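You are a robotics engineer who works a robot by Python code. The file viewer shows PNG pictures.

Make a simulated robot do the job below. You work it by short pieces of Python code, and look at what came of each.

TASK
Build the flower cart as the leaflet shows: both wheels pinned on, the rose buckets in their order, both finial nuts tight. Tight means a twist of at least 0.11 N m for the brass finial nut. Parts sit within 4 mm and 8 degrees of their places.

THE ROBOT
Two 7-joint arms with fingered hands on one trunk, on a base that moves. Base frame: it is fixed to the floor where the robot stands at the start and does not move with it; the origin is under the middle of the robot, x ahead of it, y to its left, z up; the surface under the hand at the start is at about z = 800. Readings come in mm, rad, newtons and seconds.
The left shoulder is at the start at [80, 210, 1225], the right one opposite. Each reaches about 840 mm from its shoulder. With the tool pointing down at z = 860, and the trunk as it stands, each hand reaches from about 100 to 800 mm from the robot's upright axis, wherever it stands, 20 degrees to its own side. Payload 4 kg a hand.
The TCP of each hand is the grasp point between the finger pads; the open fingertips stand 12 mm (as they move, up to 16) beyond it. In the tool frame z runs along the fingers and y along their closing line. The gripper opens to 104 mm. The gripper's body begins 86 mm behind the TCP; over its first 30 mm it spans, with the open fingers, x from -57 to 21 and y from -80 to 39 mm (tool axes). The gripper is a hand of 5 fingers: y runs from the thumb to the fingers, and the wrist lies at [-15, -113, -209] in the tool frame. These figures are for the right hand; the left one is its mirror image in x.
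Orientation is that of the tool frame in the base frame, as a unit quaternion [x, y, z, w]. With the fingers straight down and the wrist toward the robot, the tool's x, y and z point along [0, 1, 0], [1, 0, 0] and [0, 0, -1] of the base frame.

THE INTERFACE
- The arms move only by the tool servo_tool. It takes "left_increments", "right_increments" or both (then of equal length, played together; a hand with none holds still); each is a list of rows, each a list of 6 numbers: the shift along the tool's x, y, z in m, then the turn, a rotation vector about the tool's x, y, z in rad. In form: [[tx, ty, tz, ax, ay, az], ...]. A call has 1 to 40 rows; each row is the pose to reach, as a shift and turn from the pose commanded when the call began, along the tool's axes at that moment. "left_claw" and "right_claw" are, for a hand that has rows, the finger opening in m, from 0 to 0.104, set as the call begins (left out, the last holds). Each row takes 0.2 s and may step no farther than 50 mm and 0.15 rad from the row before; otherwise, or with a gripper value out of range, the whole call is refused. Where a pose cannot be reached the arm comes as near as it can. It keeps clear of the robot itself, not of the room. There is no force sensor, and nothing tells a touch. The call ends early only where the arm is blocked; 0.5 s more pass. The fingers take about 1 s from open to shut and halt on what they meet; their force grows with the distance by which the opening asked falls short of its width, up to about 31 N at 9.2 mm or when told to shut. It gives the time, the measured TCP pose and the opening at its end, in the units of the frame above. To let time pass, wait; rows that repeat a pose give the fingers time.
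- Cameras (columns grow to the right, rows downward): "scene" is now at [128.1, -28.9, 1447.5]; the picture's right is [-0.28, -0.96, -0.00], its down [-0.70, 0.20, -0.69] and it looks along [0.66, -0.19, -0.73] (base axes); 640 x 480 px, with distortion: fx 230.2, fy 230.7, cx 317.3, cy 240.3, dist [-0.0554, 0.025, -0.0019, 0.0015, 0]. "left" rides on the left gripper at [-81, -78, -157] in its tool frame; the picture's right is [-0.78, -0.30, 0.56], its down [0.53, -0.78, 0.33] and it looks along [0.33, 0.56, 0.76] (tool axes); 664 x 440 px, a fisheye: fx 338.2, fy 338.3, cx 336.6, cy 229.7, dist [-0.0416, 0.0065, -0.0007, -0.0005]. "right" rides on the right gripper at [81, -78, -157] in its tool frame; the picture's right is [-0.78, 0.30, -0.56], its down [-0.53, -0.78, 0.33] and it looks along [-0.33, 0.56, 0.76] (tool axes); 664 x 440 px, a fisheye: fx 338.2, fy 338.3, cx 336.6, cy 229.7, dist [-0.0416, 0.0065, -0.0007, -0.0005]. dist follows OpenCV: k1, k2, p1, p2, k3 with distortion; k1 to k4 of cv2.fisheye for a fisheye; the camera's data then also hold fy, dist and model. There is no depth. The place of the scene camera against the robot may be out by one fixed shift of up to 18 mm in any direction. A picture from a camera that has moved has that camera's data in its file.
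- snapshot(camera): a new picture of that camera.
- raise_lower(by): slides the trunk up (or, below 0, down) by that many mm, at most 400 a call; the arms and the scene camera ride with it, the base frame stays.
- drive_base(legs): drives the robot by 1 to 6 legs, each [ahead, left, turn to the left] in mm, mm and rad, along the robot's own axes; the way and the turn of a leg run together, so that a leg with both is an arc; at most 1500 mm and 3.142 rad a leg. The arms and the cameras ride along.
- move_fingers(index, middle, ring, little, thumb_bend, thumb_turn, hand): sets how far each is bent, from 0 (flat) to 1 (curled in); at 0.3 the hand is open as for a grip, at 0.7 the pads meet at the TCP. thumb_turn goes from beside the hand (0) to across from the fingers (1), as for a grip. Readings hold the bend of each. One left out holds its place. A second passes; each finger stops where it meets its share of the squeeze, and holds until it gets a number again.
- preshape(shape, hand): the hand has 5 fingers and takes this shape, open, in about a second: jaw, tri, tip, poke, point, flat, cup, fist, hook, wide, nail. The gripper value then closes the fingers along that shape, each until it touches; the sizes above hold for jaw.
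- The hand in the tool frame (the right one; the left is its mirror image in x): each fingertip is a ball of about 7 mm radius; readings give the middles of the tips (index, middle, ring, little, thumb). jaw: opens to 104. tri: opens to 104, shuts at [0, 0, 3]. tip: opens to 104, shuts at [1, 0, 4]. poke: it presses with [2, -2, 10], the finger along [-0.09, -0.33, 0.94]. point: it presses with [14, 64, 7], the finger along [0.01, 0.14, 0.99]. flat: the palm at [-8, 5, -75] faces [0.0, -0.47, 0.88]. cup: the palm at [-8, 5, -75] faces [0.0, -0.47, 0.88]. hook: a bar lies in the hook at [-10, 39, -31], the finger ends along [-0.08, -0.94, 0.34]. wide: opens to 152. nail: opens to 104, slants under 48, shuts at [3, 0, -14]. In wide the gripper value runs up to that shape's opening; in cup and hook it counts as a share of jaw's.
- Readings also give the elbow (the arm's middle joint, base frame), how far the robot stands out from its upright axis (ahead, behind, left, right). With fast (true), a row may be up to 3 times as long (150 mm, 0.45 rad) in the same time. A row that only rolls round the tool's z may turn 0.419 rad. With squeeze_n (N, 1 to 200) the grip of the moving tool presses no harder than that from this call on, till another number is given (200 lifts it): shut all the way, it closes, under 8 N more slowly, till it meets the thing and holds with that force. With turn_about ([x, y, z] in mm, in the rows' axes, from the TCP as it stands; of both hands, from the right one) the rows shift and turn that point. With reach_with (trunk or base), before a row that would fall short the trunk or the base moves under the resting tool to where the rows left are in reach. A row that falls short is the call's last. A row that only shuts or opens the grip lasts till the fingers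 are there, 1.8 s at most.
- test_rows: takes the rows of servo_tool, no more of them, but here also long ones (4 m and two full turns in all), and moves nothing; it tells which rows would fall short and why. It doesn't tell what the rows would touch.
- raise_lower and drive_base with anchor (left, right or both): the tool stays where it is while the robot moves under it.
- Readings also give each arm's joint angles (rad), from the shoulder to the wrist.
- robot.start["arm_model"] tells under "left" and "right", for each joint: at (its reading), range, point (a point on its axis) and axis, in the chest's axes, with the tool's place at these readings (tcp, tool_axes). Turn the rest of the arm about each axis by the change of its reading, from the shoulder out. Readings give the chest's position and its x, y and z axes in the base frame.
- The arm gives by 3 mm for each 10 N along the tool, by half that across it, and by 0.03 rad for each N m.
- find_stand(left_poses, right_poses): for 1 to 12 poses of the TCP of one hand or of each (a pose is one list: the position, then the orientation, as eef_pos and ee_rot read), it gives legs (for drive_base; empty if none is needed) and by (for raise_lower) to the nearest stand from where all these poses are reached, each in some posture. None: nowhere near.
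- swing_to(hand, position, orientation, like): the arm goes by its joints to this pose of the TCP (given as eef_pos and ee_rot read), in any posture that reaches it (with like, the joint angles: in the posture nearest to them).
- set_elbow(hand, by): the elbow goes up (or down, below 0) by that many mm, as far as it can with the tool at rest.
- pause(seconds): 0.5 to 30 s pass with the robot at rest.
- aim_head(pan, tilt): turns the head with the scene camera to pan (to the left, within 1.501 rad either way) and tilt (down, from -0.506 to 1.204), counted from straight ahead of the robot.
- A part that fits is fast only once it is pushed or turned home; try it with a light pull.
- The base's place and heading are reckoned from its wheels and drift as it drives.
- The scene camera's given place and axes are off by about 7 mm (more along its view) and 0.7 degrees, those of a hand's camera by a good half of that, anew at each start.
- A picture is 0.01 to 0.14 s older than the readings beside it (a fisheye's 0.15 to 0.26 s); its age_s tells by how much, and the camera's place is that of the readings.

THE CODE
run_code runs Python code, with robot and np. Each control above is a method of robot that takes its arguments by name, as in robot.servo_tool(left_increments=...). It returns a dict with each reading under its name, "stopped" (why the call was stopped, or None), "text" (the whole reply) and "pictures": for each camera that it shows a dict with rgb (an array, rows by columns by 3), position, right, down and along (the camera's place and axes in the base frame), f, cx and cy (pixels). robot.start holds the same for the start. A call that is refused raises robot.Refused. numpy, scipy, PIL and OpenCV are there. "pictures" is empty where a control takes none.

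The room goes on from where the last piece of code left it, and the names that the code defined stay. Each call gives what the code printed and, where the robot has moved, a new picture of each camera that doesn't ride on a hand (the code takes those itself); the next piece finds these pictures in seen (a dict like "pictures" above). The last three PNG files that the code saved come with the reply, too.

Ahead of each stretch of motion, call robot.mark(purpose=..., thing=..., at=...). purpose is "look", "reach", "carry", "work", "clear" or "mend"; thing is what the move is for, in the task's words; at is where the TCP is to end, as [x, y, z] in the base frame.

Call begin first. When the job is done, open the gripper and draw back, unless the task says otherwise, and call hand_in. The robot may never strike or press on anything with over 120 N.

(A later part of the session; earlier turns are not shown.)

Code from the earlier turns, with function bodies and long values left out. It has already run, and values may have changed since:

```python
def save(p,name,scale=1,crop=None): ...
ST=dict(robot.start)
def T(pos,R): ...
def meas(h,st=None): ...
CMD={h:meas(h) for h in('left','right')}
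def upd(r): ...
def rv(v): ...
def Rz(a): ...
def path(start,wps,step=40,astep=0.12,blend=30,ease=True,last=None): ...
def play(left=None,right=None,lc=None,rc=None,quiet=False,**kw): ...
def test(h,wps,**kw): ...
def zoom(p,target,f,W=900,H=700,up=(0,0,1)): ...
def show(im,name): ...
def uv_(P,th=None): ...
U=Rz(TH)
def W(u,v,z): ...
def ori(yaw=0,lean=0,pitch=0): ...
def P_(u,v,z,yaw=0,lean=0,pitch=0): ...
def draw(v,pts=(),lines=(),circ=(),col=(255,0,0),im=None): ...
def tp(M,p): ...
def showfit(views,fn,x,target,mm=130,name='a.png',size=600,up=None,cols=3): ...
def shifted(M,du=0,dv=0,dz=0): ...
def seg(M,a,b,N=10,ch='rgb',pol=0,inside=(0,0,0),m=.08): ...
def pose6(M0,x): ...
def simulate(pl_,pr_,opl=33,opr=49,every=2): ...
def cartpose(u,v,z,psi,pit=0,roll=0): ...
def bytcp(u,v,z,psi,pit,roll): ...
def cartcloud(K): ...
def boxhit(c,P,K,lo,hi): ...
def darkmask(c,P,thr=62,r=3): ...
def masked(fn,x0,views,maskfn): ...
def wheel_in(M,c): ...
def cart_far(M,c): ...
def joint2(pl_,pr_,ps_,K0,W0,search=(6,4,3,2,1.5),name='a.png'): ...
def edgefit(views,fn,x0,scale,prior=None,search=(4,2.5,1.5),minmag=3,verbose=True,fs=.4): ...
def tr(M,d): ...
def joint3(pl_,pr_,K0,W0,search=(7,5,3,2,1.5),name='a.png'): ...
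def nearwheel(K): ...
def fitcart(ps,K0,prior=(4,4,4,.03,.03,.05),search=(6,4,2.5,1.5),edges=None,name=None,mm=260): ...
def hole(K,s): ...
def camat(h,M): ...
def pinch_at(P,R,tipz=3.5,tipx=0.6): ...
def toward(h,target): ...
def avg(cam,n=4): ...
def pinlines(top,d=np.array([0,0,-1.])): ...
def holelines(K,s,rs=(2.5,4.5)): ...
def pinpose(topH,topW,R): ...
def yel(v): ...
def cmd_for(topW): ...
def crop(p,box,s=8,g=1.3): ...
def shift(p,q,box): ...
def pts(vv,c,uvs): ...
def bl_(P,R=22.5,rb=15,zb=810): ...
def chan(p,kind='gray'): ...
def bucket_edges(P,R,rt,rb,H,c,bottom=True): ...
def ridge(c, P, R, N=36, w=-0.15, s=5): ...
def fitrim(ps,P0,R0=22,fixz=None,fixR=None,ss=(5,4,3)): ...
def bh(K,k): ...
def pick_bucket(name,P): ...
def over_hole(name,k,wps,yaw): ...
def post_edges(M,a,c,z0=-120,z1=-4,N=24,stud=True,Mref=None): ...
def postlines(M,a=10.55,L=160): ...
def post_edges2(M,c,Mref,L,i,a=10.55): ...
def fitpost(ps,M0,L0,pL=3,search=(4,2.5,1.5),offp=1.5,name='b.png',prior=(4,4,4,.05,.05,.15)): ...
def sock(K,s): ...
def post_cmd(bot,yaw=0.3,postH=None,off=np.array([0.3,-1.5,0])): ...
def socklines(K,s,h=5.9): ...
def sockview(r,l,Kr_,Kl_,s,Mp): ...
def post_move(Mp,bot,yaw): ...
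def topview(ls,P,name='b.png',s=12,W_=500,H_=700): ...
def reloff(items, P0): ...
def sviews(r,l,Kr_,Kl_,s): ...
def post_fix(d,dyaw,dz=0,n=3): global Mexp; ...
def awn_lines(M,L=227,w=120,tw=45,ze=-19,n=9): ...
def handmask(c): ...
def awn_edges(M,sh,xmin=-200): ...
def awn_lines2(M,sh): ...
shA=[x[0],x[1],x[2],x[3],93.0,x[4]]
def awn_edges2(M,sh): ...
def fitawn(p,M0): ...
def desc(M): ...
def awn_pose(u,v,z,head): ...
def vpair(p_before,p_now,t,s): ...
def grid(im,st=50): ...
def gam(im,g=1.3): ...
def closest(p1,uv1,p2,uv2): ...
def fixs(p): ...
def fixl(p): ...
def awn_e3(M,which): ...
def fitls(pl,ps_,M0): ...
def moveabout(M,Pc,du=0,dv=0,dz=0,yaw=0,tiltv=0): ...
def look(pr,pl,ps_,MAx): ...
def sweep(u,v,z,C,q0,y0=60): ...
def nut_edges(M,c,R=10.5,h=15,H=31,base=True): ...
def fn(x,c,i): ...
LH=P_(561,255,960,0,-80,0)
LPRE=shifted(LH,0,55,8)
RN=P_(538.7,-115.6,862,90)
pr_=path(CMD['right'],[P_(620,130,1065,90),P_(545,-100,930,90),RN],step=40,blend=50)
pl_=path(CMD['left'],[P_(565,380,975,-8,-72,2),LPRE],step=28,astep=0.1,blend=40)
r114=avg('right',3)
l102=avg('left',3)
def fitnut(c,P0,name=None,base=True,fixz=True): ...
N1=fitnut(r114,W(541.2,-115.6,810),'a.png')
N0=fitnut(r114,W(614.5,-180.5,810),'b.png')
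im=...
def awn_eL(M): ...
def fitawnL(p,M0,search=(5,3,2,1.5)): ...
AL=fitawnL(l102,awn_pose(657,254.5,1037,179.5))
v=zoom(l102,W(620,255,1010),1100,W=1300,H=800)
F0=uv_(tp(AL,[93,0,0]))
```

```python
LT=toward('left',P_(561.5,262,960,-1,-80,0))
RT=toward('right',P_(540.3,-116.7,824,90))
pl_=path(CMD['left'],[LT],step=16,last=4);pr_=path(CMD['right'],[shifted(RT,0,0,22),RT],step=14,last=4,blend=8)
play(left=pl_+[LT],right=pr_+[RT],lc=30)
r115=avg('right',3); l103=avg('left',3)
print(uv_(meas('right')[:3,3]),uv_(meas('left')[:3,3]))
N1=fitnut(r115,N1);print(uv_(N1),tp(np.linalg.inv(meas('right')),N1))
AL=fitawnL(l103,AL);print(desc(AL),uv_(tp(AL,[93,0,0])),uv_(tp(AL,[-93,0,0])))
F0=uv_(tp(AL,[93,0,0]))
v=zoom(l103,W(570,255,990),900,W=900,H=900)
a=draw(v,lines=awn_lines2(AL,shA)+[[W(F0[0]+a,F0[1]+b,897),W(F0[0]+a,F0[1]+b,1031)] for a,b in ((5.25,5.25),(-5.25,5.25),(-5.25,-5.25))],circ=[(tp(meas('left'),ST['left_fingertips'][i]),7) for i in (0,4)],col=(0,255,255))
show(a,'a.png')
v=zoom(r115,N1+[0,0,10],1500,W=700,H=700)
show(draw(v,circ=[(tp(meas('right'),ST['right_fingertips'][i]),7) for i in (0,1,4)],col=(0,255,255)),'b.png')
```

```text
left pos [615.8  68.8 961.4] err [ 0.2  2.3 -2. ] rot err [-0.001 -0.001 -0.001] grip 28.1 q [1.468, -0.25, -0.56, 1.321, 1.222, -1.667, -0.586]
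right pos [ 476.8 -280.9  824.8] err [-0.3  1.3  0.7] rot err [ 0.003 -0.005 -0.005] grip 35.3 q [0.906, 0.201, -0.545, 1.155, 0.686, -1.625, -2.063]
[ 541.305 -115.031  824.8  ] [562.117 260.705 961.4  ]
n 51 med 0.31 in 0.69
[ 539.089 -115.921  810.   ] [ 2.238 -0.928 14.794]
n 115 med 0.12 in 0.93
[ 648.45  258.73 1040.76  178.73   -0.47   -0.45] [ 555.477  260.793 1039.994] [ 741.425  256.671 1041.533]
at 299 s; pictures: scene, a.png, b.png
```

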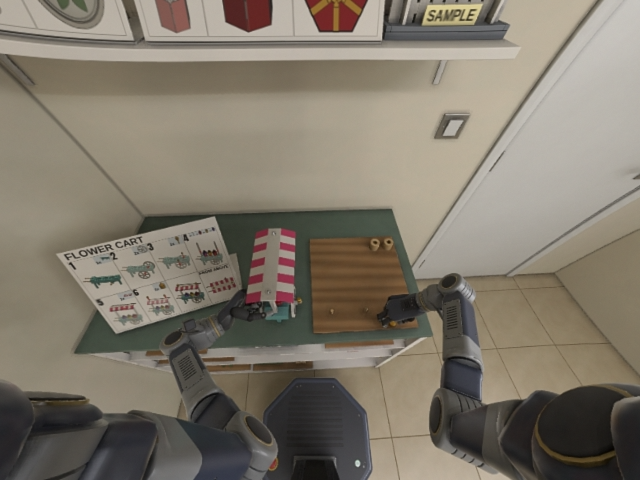

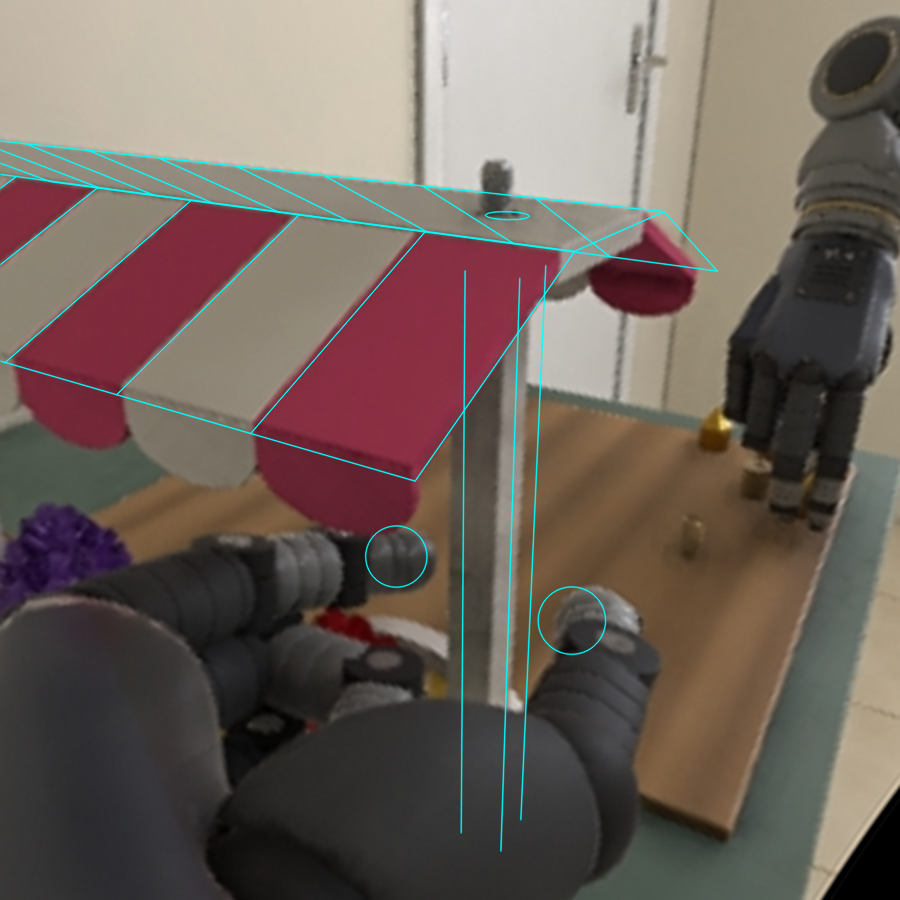

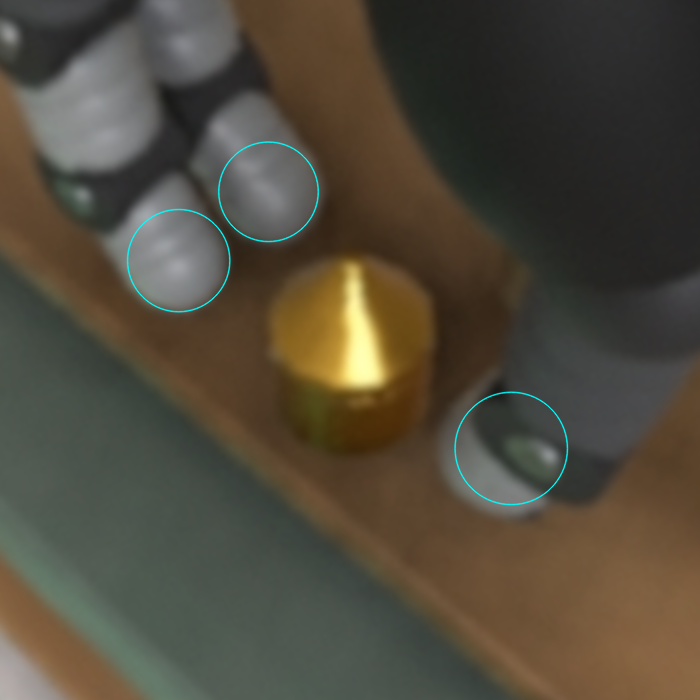

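```python
def awn_eL(M,sh=None):
    L,w,tw,ze,hx,hr=shA if sh is None else sh;E=[];xs=np.linspace(-L/2,L/2,10);s=-1
    for i in range(0,9): E.append(seg(M,(xs[i],s*w/2,ze),(xs[i],s*tw/2,0),8,inside=(1,0,0),m=.12))
    for i in (0,2,4,6,8): E.append(seg(M,(xs[i],s*tw/2,0),(xs[i+1],s*tw/2,0),6,inside=(0,-s,0),m=.15))
    E.append(seg(M,(-60,tw/2,0),(60,tw/2,0),14,inside=(0,-1,0)))
    E.append(seg(M,(L/2,-w/2,ze),(L/2,-tw/2,0),10,inside=(-1,0,0),ch='sat',pol=0))
    E.append(seg(M,(L/2,w/2,ze),(L/2,tw/2,0),10,inside=(-1,0,0),ch='sat',pol=0,m=.15))
    return E
for p in (l102,l103):
    A_=fitawnL(p,awn_pose(654,256,1039,179.3),search=(8,6,4,2.5,1.5));print(desc(A_),uv_(tp(A_,[93,0,0])),uv_(tp(A_,[-93,0,0])))
AL=A_
def fnp(x,c,i):
    M=T(W(x[0],x[1],960),U@Rz(np.radians(x[2]))@rv([x[3],x[4],0]));a=5.25
    return [seg(M,(a,a,-12),(a,a,38),16,inside=(-1,0,0)),seg(M,(-a,a,-12),(-a,a,55),16,inside=(1,0,0)),seg(M,(-a,-a,-12),(-a,-a,60),16,inside=(0,1,0))]
x,_=edgefit([l103],fnp,[560,258,-1,0,0],[1,1,1,.01,.01],search=(4,2.5,1.5),prior=[10,10,3,.02,.02]);print(x)
v=zoom(l103,W(570,255,990),900,W=900,H=900)
show(draw(v,lines=awn_lines2(AL,shA)+[e[0] for e in fnp(x,0,0)],col=(0,255,255)),'a.png')
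print([uv_(tp(meas('left'),ST['left_fingertips'][i])) for i in (0,4)])
sc115=avg('scene',6);show(gam(zoom(sc115,W(560,270,970),3500,W=800,H=700)['rgb'],1.6),'b.png')
```

```text
n 125 med 0.15 in 0.97
[ 654.58  256.54 1037.99  179.76   -0.81   -0.51] [ 561.593  256.929 1036.679] [ 747.573  256.153 1039.301]
n 126 med 0.17 in 0.98
[ 653.74  254.85 1039.95  179.68   -0.75   -0.47] [ 560.753  255.364 1038.735] [ 746.735  254.333 1041.164]
n 48 med 0.09 in 0.98
[559.77  259.134  -0.485   0.007  -0.011]
[array([583.652, 255.862, 960.657]), array([539.683, 258.443, 960.469])]
at 299 s; pictures: a.png, b.png
```

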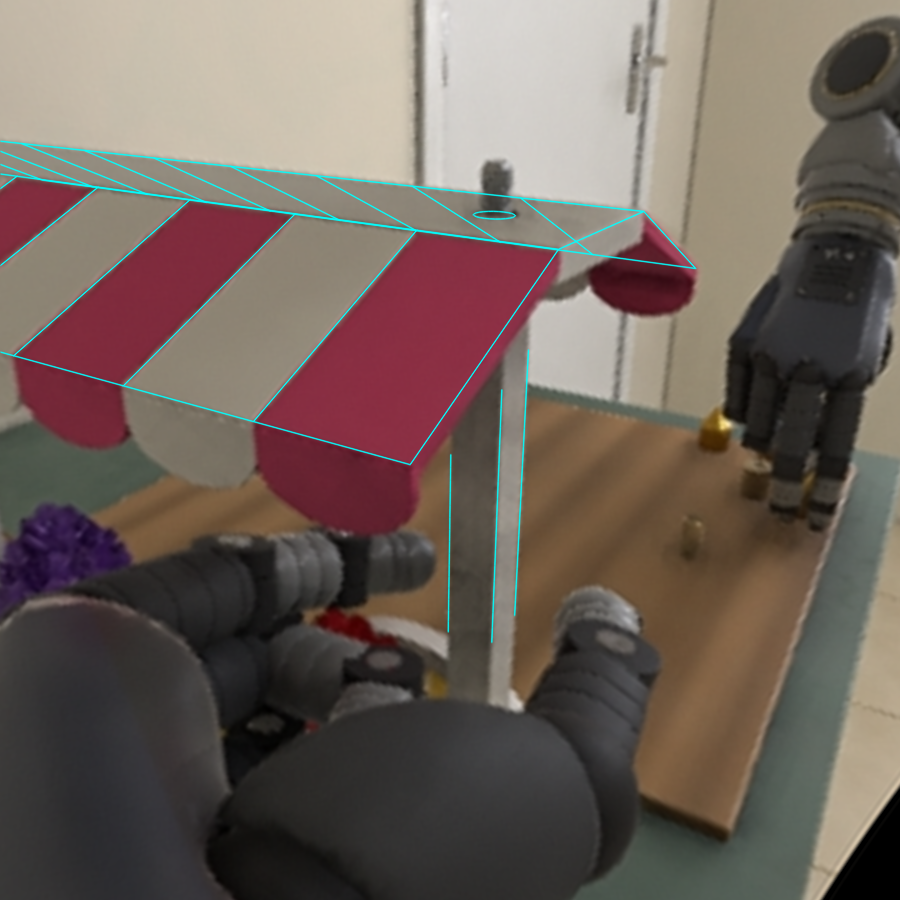

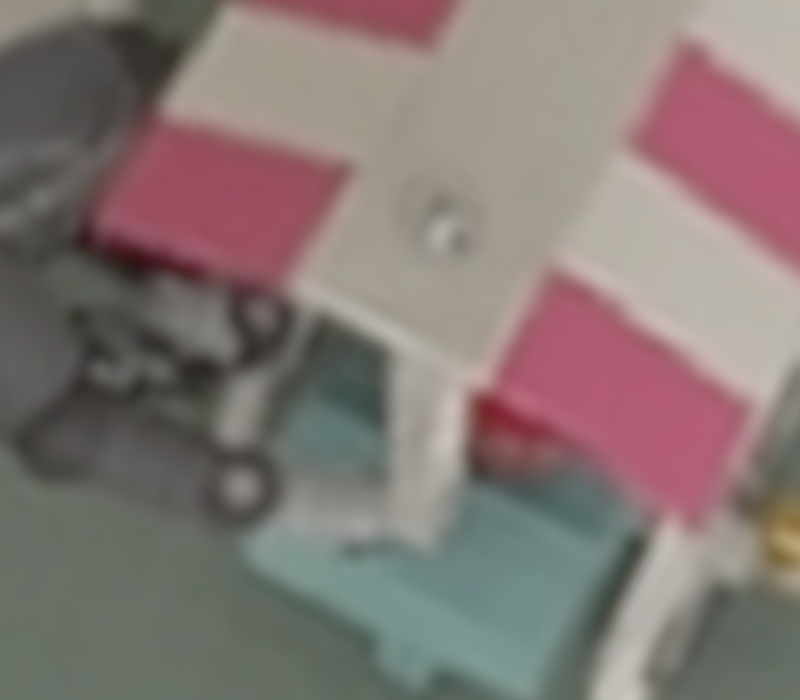

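```python
LT=shifted(CMD['left'],0,-1.5,0);RT=shifted(CMD['right'],-2,-0.3,-0.8)
play(left=[LT]*4,right=[RT]*4,lc=5,rc=11,squeeze_n=200)
r116=avg('right',3); l104=avg('left',3)
print(ST['left_fingertips'],ST['right_fingertips'])
N1b=fitnut(r116,N1);print(uv_(N1b),tp(np.linalg.inv(meas('right')),N1b))
AL=fitawnL(l104,AL);print(desc(AL),uv_(tp(AL,[93,0,0])),uv_(tp(AL,[-93,0,0])))
x,_=edgefit([l104],lambda x,c,i:[(e[0][6:],e[1][6:],e[2][6:],e[3],e[4]) for e in fnp(x,c,i)],x,[1,1,1,.01,.01],search=(4,2.5,1.5),prior=[10,1,3,.02,.02]);print(x)
show(zoom(l104,W(570,255,990),900,W=900,H=900)['rgb'],'a.png')
v=zoom(r116,N1+[0,0,10],1500,W=700,H=700)
show(draw(v,circ=[(tp(meas('right'),ST['right_fingertips'][i]),7) for i in (0,1,4)],col=(0,255,255)),'b.png')
sc116=avg('scene',6);print(shift(sc115,sc116,(248,230,298,298)),shift(sc115,sc116,(272,305,305,325)),shift(sc115,sc116,(60,230,150,320)))
```

```text
left pos [616.5  66.  960.5] err [ 1.4  0.9 -2.9] rot err [-0.001 -0.001 -0.001] grip 11.8 q [1.466, -0.253, -0.56, 1.321, 1.222, -1.663, -0.588]
right pos [ 475.4 -282.6  824.7] err [ 0.3 -0.8  1.4] rot err [ 0.003 -0.005 -0.005] grip 16.2 q [0.911, 0.195, -0.543, 1.159, 0.681, -1.627, -2.068]
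[[-1.8, 10.2, 3.2], [8.8, -3.0, -51.8], [25.7, -7.4, -60.1], [36.2, -7.9, -64.2], [0.0, -8.2, 0.8]] [[7.2, 14.2, 2.6], [-9.2, 14.4, 3.1], [-25.0, -7.2, -61.2], [-36.0, -7.8, -67.0], [0.2, -13.3, 1.7]]
n 40 med 0.28 in 0.72
[ 541.162 -110.904  810.   ] [-0.607  6.151 14.715]
n 127 med 0.15 in 0.97
[ 647.31  257.76 1040.96  179.33   -0.68   -0.19] [ 554.321  258.847 1039.854] [ 740.295  256.665 1042.069]
n 14 med 0.09 in 0.86
[562.065 259.306  -2.352   0.018  -0.035]
(array([-0.49,  1.68], dtype=float32), 0.986) (array([-0.07,  0.48], dtype=float32), 0.936) (array([-0.1 ,  0.07], dtype=float32), 0.996)
at 300 s; pictures: scene, a.png, b.png
```

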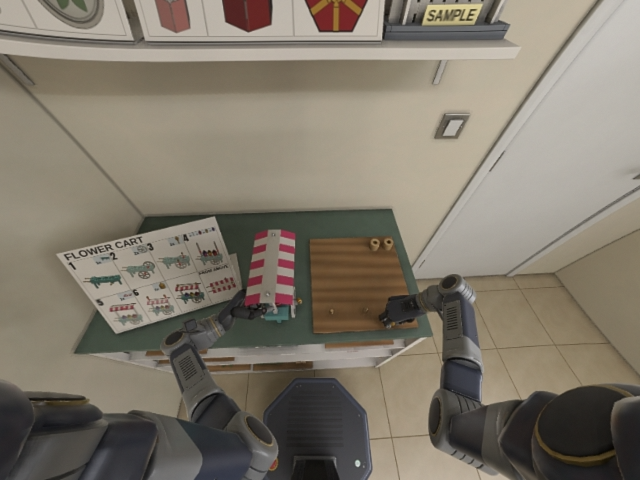

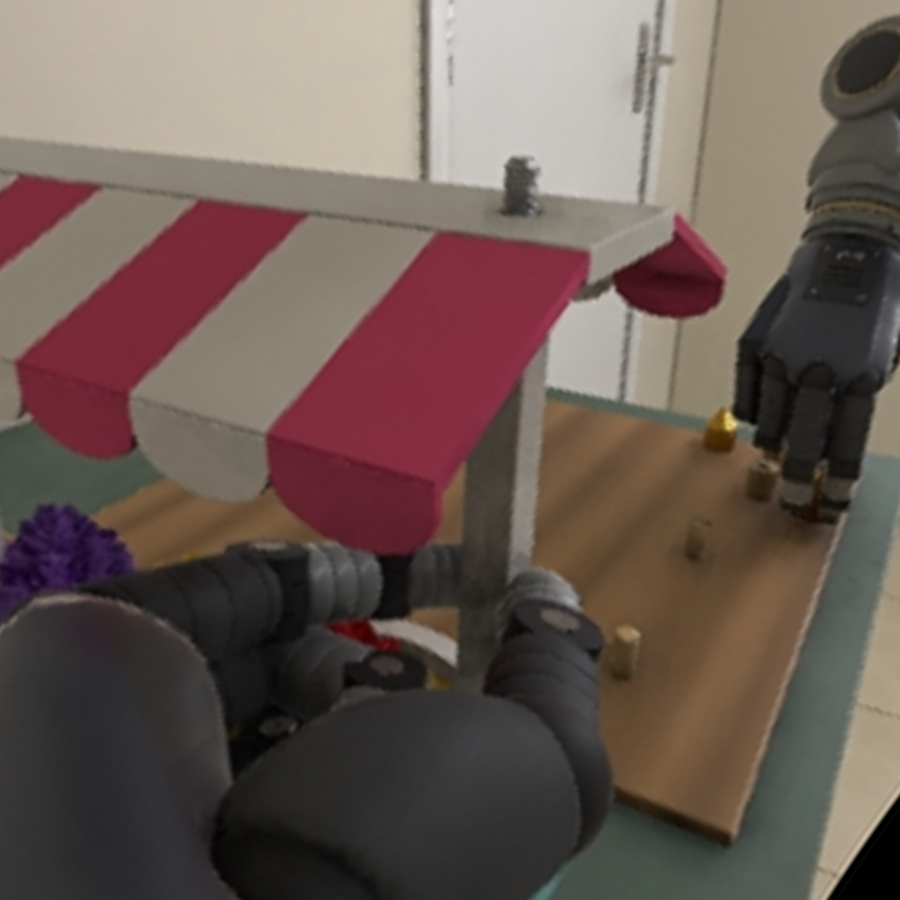

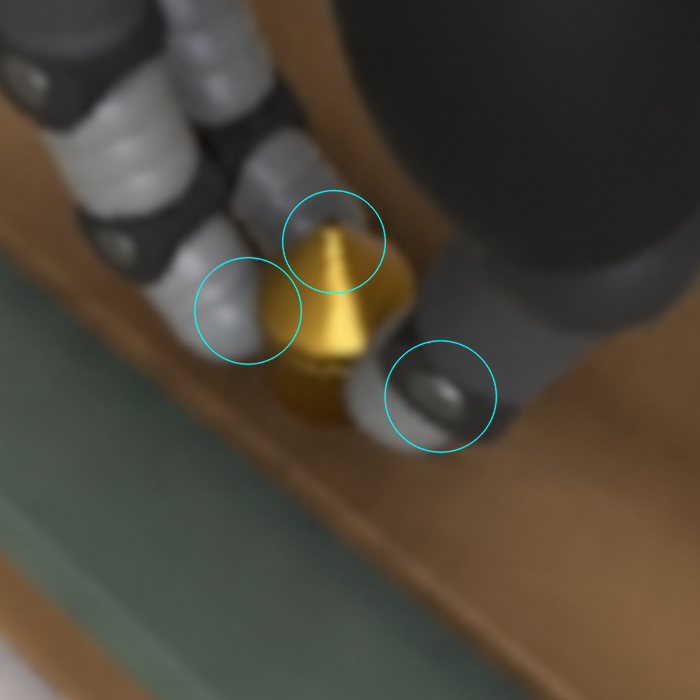

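```python
NH=np.array([-0.5,5.0,14.7])   # nut's base centre in the right tool frame
def nutpose(P,yaw,nh=None):
    R=ori(yaw);return T(np.array(P)-R@(NH if nh is None else nh),R)
RT=nutpose(W(566,254,1057),165)
wps=[shifted(CMD['right'],0,0,60),P_(550,0,1020,115),P_(566,160,1085,150),RT]
print(test('right',wps))
robot.mark(purpose='carry',thing='finial nut',at=list(map(float,nutpose(W(566,254,1043),165)[:3,3])))
pr_=path(CMD['right'],wps,step=38,astep=0.12,blend=45,last=8)
LT=shifted(CMD['left'],2.6,-1.2,0)
pl_=path(CMD['left'],[LT],step=1,ease=False)
play(left=pl_,right=pr_+[RT])
r117=avg('right',4); l105=avg('left',4); sc117=avg('scene',6)
print(ST['right_fingertips'],ST['right_grip_width'])
print(shift(sc115,sc117,(250,283,298,298)),shift(sc115,sc117,(272,305,305,325)),shift(sc115,sc117,(60,230,150,320)))
AL=fitawnL(l105,shifted(AL,4,-2,-1),search=(8,6,4,2.5,1.5));print(desc(AL),uv_(tp(AL,[93,0,0])),uv_(tp(AL,[-93,0,0])))
show(zoom(l105,W(562,255,1035),1300,W=900,H=900)['rgb'],'a.png');save(r117,'b.png',1.5)
```

```text
every row is in reach
right fingertips at the last pose, as now bent (base frame): [[605.0, 60.0, 1069.0], [614.0, 74.0, 1069.0], [640.0, 76.0, 1133.0], [646.0, 85.0, 1139.0], [631.0, 52.0, 1070.0]]
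left pos [617.7  65.9 961.2] err [ 0.5  2.8 -2.2] rot err [-0.003 -0.003 -0.001] grip 10.9 q [1.464, -0.251, -0.569, 1.321, 1.227, -1.655, -0.585]
right pos [ 619.5   58.6 1071.5] err [-1.7  0.6 -0.2] rot err [-0.002  0.004 -0.001] grip 15.1 q [-0.258, 1.14, -1.115, 0.913, 1.59, -1.799, -1.773]
[[7.8, 13.0, 4.1], [-8.4, 13.4, 3.7], [-25.1, -3.3, -65.8], [-37.7, -5.9, -70.8], [-0.1, -14.0, 1.6]] 15.1
(array([1.5 , 1.28], dtype=float32), 0.71) (array([0.43, 0.27], dtype=float32), 0.936) (array([0.01, 0.15], dtype=float32), 0.994)
n 130 med 0.19 in 0.95
[ 652.43  255.93 1041.15  179.61   -0.6    -0.24] [ 559.435  256.565 1040.183] [ 745.421  255.291 1042.126]
at 305 s; pictures: scene, a.png, b.png
```

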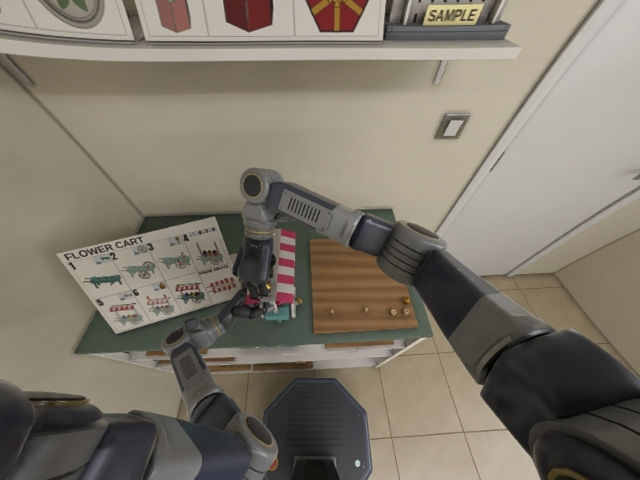

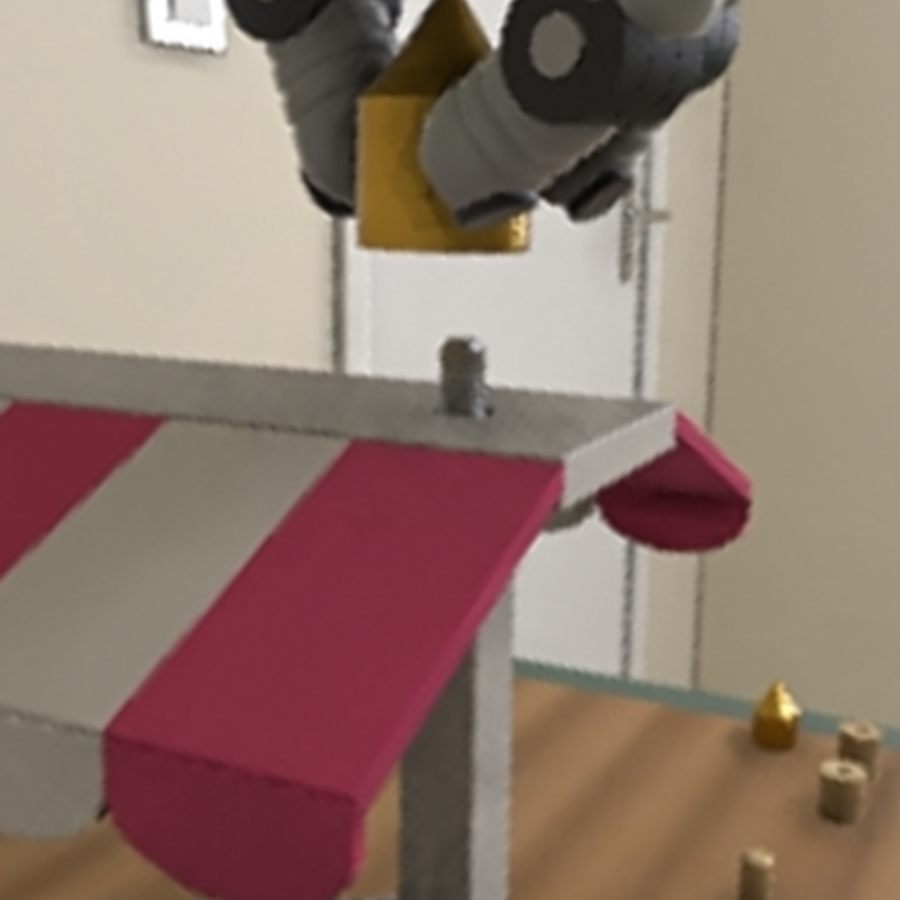

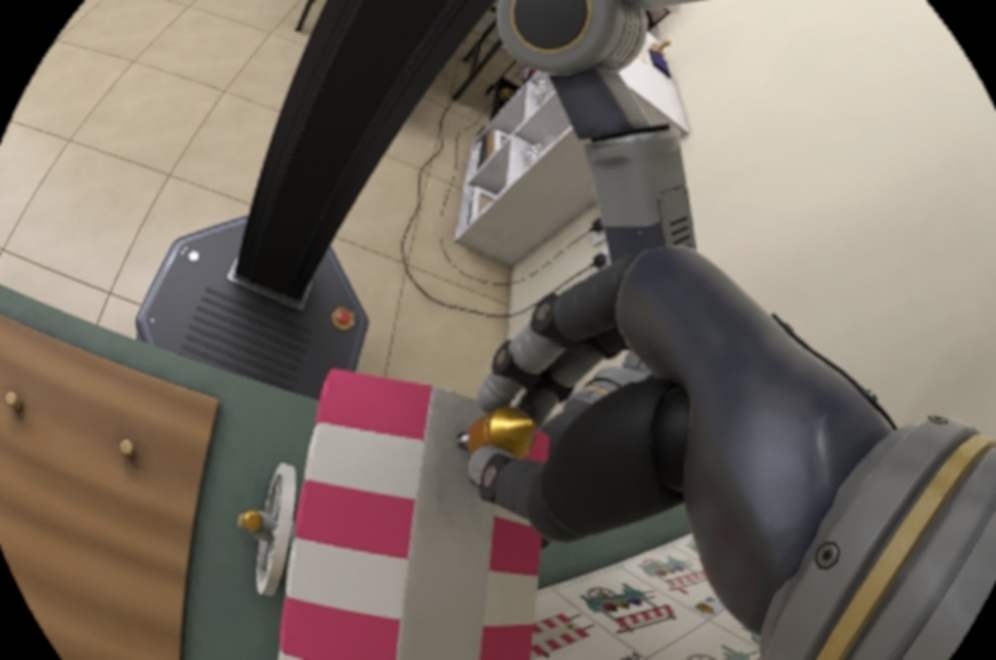

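```python
vL=zoom(l105,W(560,256,1055),160*14,W=700,H=700)
Pn=tp(meas('right'),NH)
vR=zoom(r117,Pn+[0,0,2],195*14,W=700,H=700)
show(np.hstack([grid(gam(vL['rgb'])),grid(gam(vR['rgb']))]),'a.png')
show(np.hstack([gam(vL['rgb']),gam(vR['rgb'])]),'b.png')
print(uv_(Pn),uv_(r117['position']),uv_(l105['position']))
```

```text
[ 564.124  253.944 1056.808] [ 623.882  155.257 1228.1  ] [ 489.656  398.427 1068.6  ]
at 305 s; pictures: a.png, b.png
```

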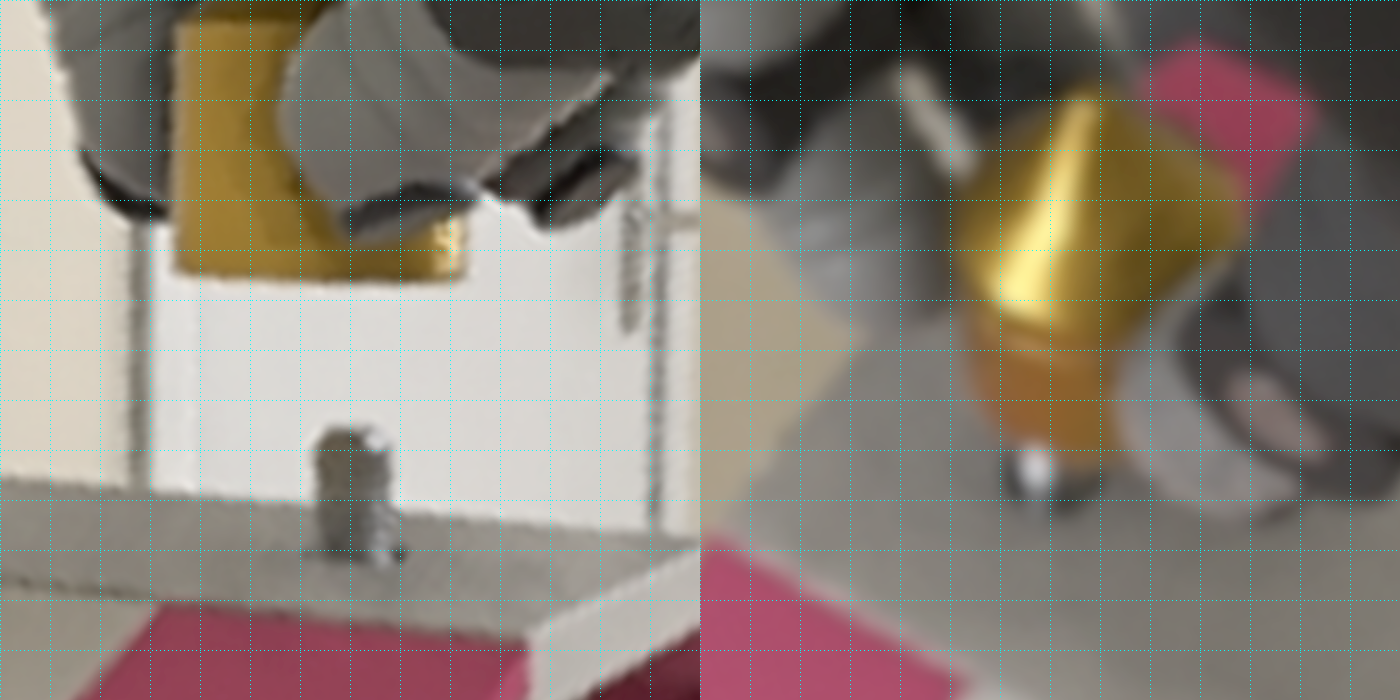

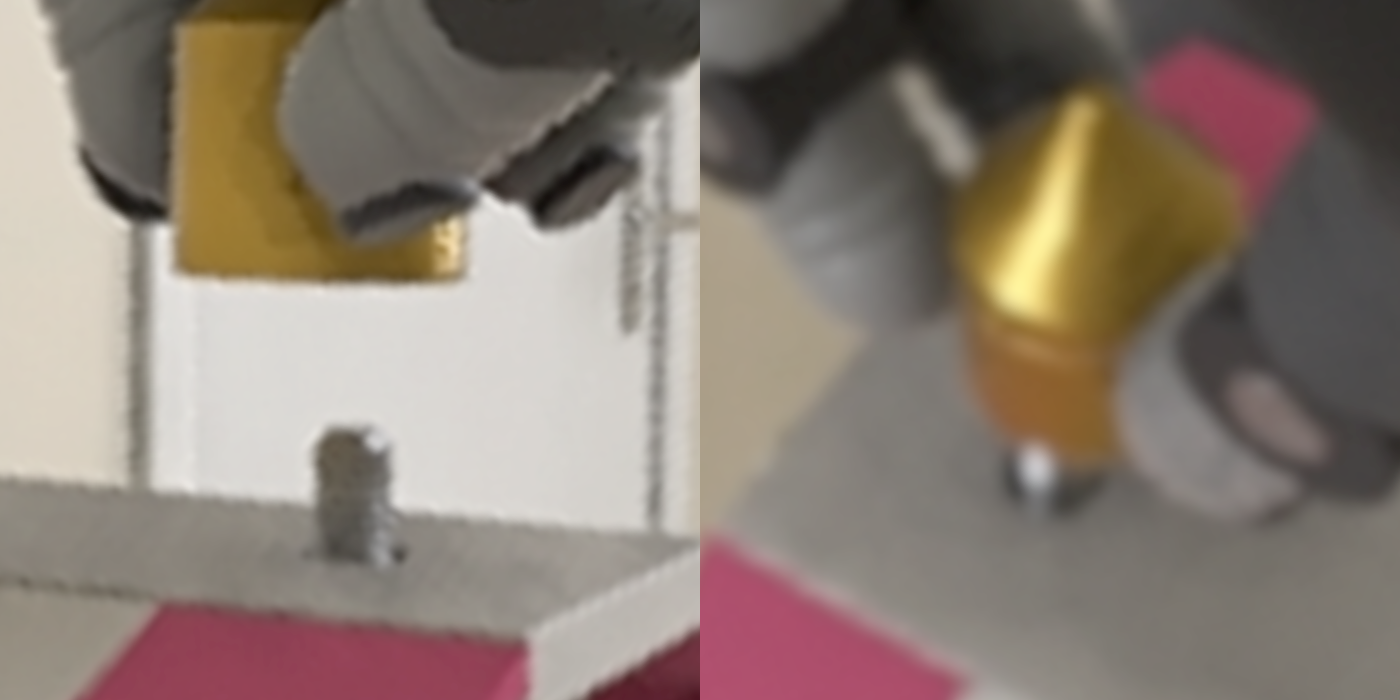

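```python
d=reloff([(vL,(321,275),(354,555)),(vR,(402,347),(352,472))],W(562,255,1047))
RT=shifted(CMD['right'],-d[0],-d[1],-8.5)
play(right=path(CMD['right'],[RT],step=4,last=2)+[RT])
r118=avg('right',4); l106=avg('left',4)
vL=zoom(l106,W(560,256,1055),160*14,W=700,H=700)
Pn=tp(meas('right'),NH)
vR=zoom(r118,Pn+[0,0,2],195*14,W=700,H=700)
show(np.hstack([grid(gam(vL['rgb'])),grid(gam(vR['rgb']))]),'a.png')
def awn_eR(M,c,near=1):
    L,w,tw,ze,hx,hr=shA;E=[];xs=np.linspace(-L/2,L/2,10);s=1
    for i in range(3,9): E.append(seg(M,(xs[i],s*w/2,ze),(xs[i],s*tw/2,0),8,inside=(1,0,0),m=.12))
    for i in (4,6,8): E.append(seg(M,(xs[i],s*tw/2,0),(xs[i+1],s*tw/2,0),6,inside=(0,-s,0),m=.15))
    for i in (4,): E.append(seg(M,(xs[i],-tw/2,0),(xs[i+1],-tw/2,0),6,inside=(0,s,0),m=.15))
    for i in (4,5): E.append(seg(M,(xs[i],-w/2,ze),(xs[i],-tw/2,0),8,inside=(1,0,0),m=.12))
    E.append(seg(M,(L/2,w/2,ze),(L/2,tw/2,0),10,inside=(-1,0,0),ch='sat',pol=0,m=.15))
    return E
for p in (r117,r118):
    A0=awn_pose(656,253,1037,179.6)
    y,_=edgefit([p],lambda y,c,i:awn_eR(pose6(A0,y),c),np.zeros(6),[1,1,1,.01,.01,.01],search=(8,6,4,2.5,1.5));AR=pose6(A0,y);print(desc(AR),uv_(tp(AR,[93,0,0])),tp(np.linalg.inv(meas('right',p['st'])),tp(AR,[93,0,0])))
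show(draw(vR,lines=awn_lines2(AR,shA),col=(0,255,255)),'b.png')
```

```text
offset [ 3.31  0.51 20.21] res [-11.1   0.6 -12.1  -1. ]
right pos [ 617.    59.7 1061.9] err [-0.9  1.1 -1.3] rot err [-0.002  0.004 -0.001] grip 14.4 q [-0.258, 1.124, -1.121, 0.911, 1.58, -1.787, -1.78]
n 68 med 0.17 in 0.97
[ 656.7   254.14 1038.09  179.2    -0.39    0.29] [ 563.716  255.444 1037.447] [-1.911  5.747 34.057]
n 66 med 0.15 in 0.97
[ 658.08  253.16 1038.34  179.24   -0.56    0.22] [ 565.097  254.389 1037.428] [-1.681  1.465 24.469]
at 306 s; pictures: scene, a.png, b.png
```

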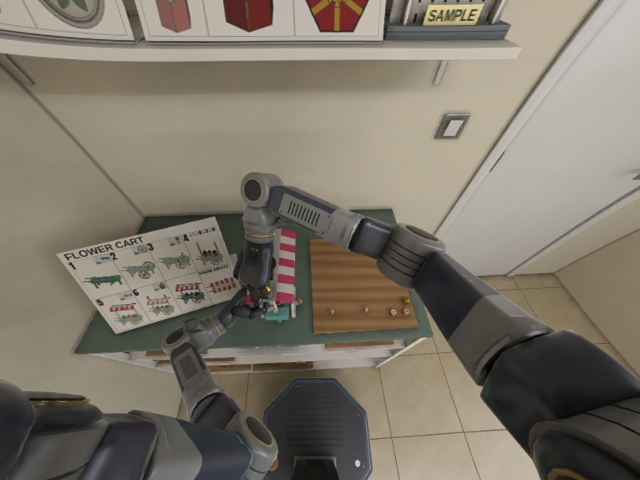

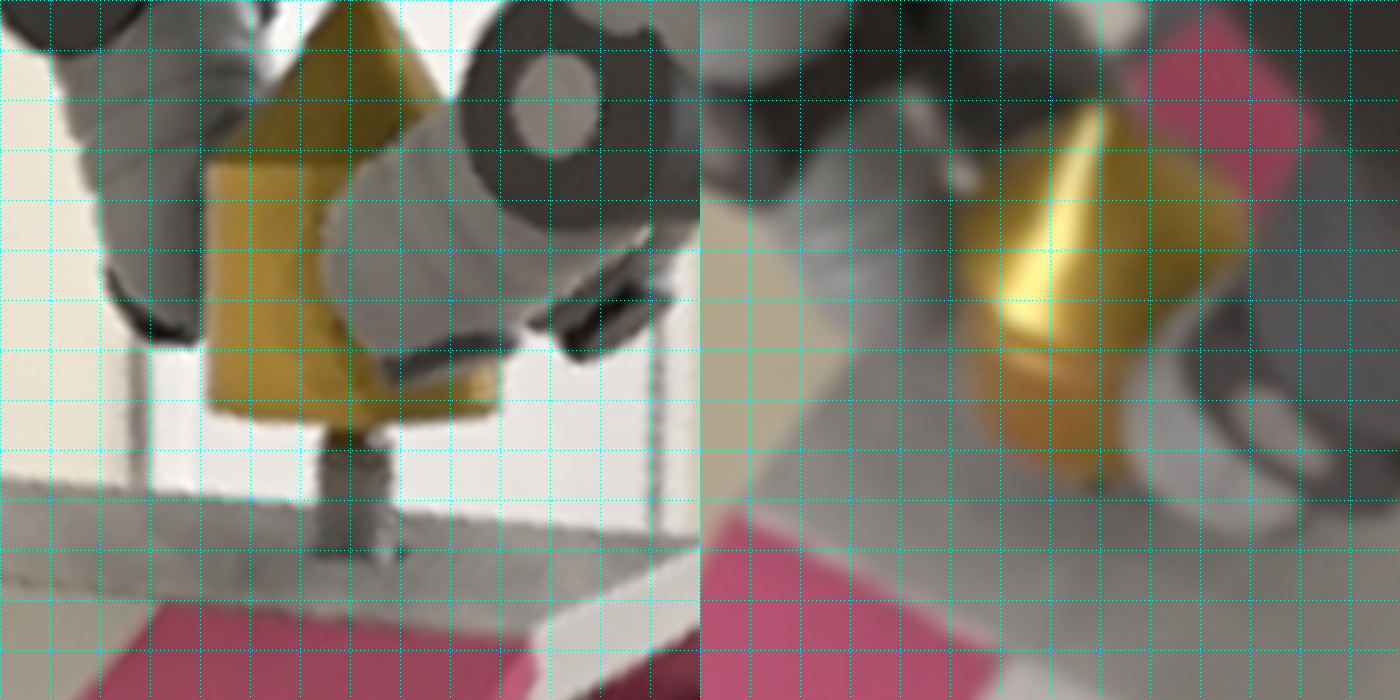

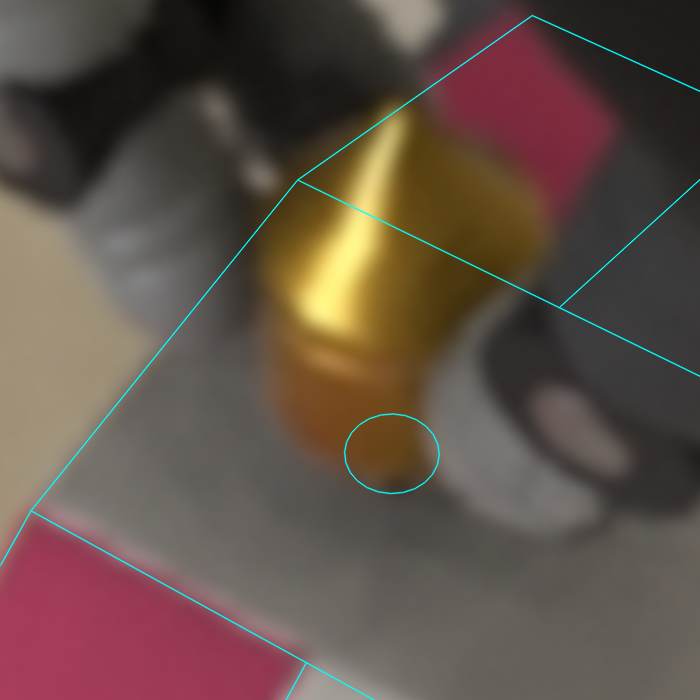

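```python
RT=shifted(CMD['right'],0.4,-0.7,-4)
play(right=path(CMD['right'],[RT],step=1.5,ease=False)+[RT])
r119=avg('right',3); l107=avg('left',4)
def LV(p,t=(560,256,1052),s=14,d=160,W_=600,H_=600):
    q=dict(l105);q['rgb']=p['rgb'];return zoom(q,W(*t),d*s,W=W_,H=H_)
show(np.hstack([grid(gam(LV(p)['rgb'])) for p in (l106,l107)]),'a.png')
```

```text
right pos [ 616.1   58.7 1059.4] err [-2.   0.9  0.2] rot err [-0.002  0.004 -0.001] grip 14.5 q [-0.255, 1.117, -1.122, 0.915, 1.576, -1.784, -1.784]
at 307 s; pictures: scene, a.png
```

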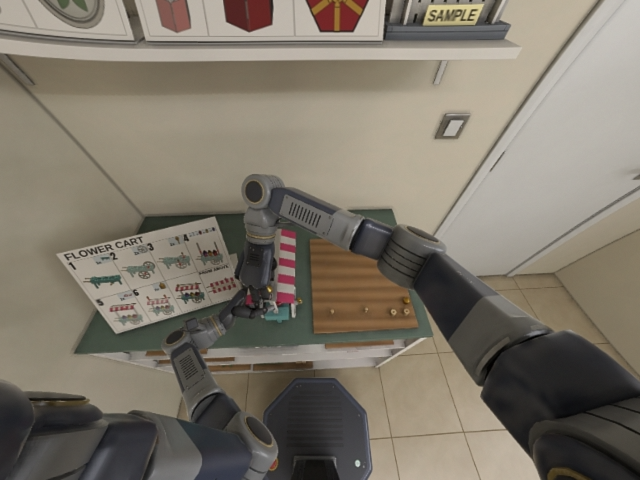

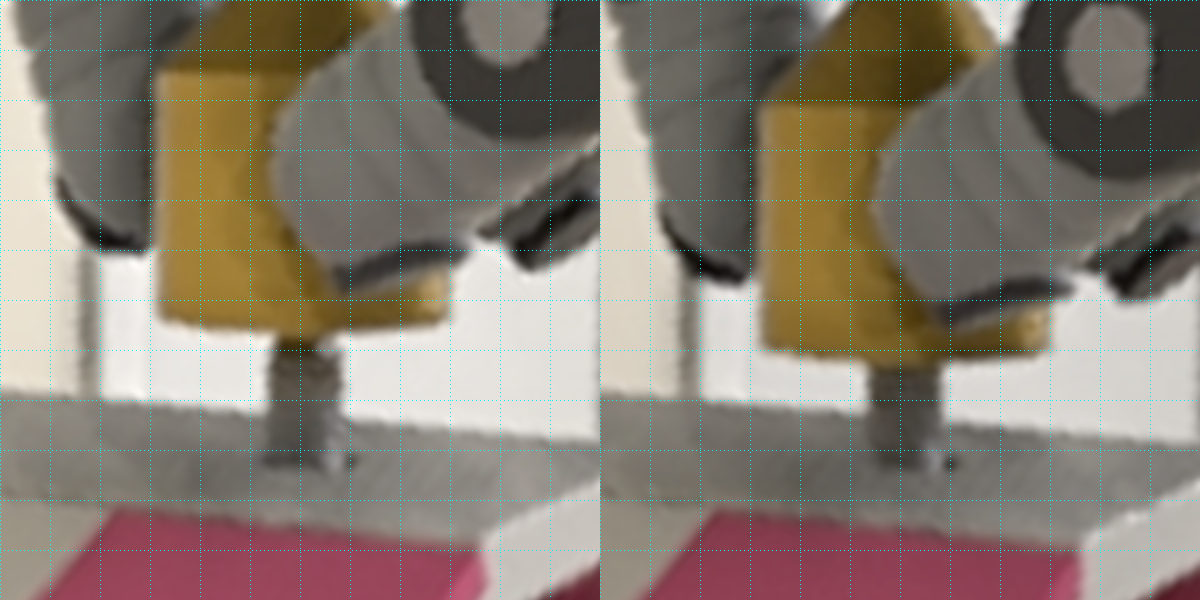

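```python
NC=np.array([-1.5,2.3,0.])
def turnposes(M,deg,dz,step=8.,nc=None,ease=True,du=0,dv=0):
    """clockwise from above for deg>0, about the nut's axis"""
    nc=NC if nc is None else nc;Pc=tp(M,nc)
    if ease and abs(deg)>3*step:
        n=int(np.ceil(abs(deg)/step))+1;w=np.ones(n);w[0]=w[-1]=.5;f=np.cumsum(w)/w.sum()
    else:
        n=max(1,int(np.ceil(abs(deg)/step)));f=np.arange(1,n+1)/n
    return [moveabout(M,Pc,du*k,dv*k,dz*k,-deg*k) for k in f]
robot.mark(purpose='work',thing='finial nut',at=list(map(float,CMD['right'][:3,3])))
ps=turnposes(CMD['right'],90,-0.8)
play(right=ps+[ps[-1]])
r120=avg('right',3); l108=avg('left',4)
print(ST['right_fingertips'])
show(np.hstack([grid(gam(LV(p)['rgb'])) for p in (l107,l108)]),'a.png');save(r120,'b.png',1.5)
```

```text
right pos [ 613.7   60.  1059.7] err [-0.8  0.8  1.3] rot err [ 0.001 -0.002 -0.002] grip 15.4 q [0.171, 0.712, -1.208, 1.719, 0.787, -1.274, -0.129]
[[9.4, 12.2, 3.1], [-8.7, 14.3, 2.9], [-25.1, -3.3, -65.8], [-37.7, -5.9, -70.8], [-0.3, -13.1, 2.4]]
at 310 s; pictures: scene, a.png, b.png
```

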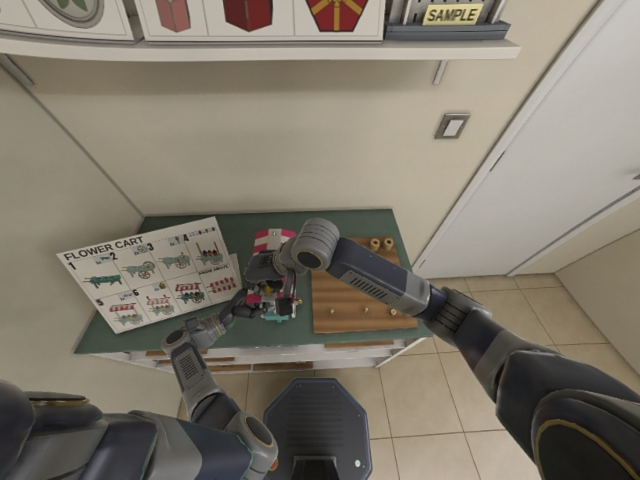

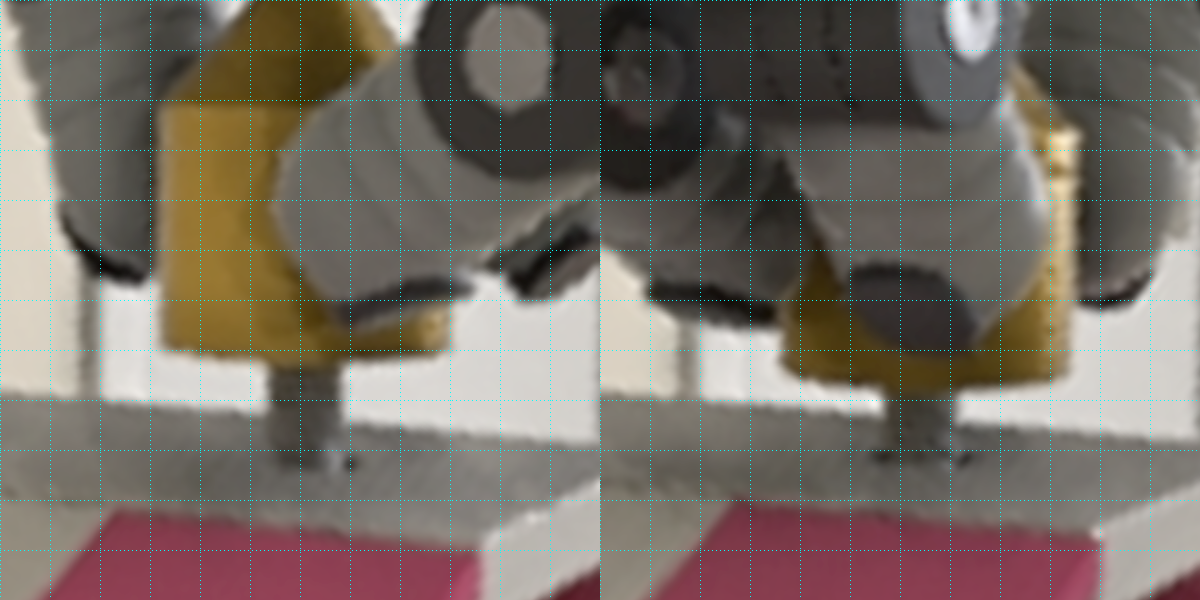

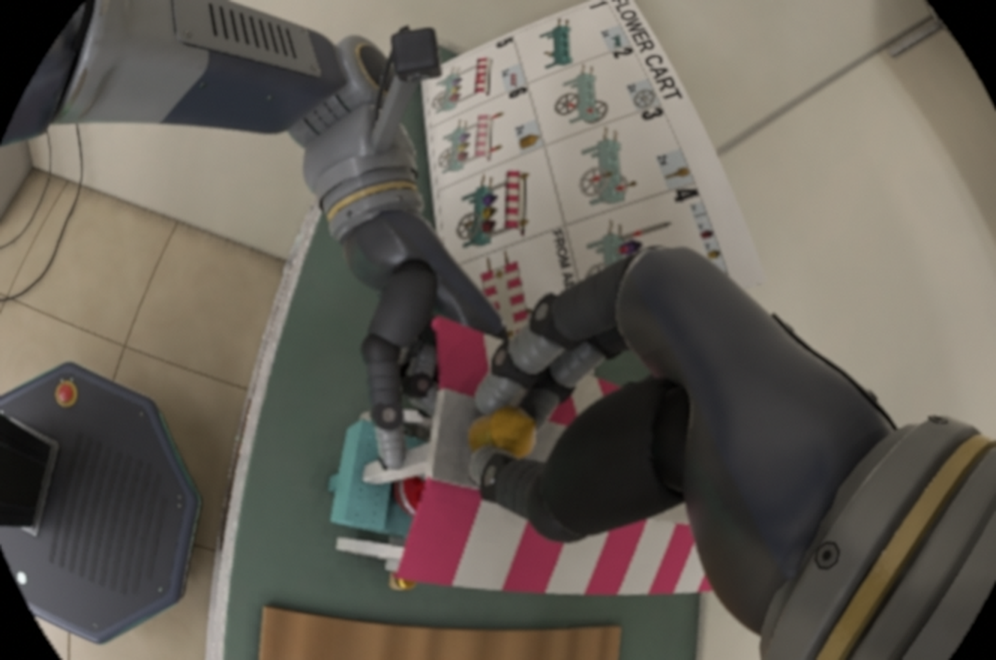

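```python
ps=turnposes(CMD['right'],105,-1.8,du=0.8)
print(test('right',ps))
simulate([CMD['left']],ps,10,18,every=3)
```

```text
every row is in reach
right fingertips at the last pose, as now bent (base frame): [[631.0, 61.0, 1054.0], [619.0, 48.0, 1054.0], [595.0, 50.0, 1123.0], [585.0, 44.0, 1127.0], [608.0, 74.0, 1055.0]]
0 e 0 0 clr 58 ('f1', 'f2') Lq [ 1.5 -0.3 -0.6  1.3  1.2 -1.6 -0.6] Rq [ 0.2  0.7 -1.2  1.7  0.7 -1.3 -0.1] Rwr [ 542.  139. 1268.] Rcam [ 462.  204. 1215.]
3 e 0 0 clr 57 ('f1', 'f2') Lq [ 1.5 -0.3 -0.6  1.3  1.2 -1.6 -0.6] Rq [ 0.1  0.6 -1.2  1.8  0.4 -1.4  0.4] Rwr [ 500.  157. 1267.] Rcam [ 451.  247. 1215.]
6 e 0 0 clr 59 ('f1', 'f2') Lq [ 1.5 -0.3 -0.6  1.3  1.2 -1.6 -0.6] Rq [-0.1  0.6 -1.2  1.8  0.1 -1.6  0.8] Rwr [ 469.  190. 1267.] Rcam [ 458.  292. 1215.]
9 e 0 0 clr 62 ('f1', 'f2') Lq [ 1.5 -0.3 -0.6  1.3  1.2 -1.6 -0.6] Rq [-0.3  0.6 -1.1  1.7 -0.1 -1.8  1.2] Rwr [ 452.  232. 1266.] Rcam [ 481.  330. 1214.]
12 e 0 0 clr 64 ('f2', 'f2') Lq [ 1.5 -0.3 -0.6  1.3  1.2 -1.6 -0.6] Rq [-0.5  0.7 -1.   1.5 -0.1 -2.   1.5] Rwr [ 453.  278. 1266.] Rcam [ 517.  357. 1214.]
14 e 0 0 clr 63 ('th', 'th2') Lq [ 1.5 -0.3 -0.6  1.3  1.2 -1.6 -0.6] Rq [-0.9  0.6 -0.4  1.4 -0.5 -2.   1.4] Rwr [ 460.  299. 1266.] Rcam [ 538.  365. 1214.]
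at 310 s; pictures: scene
```

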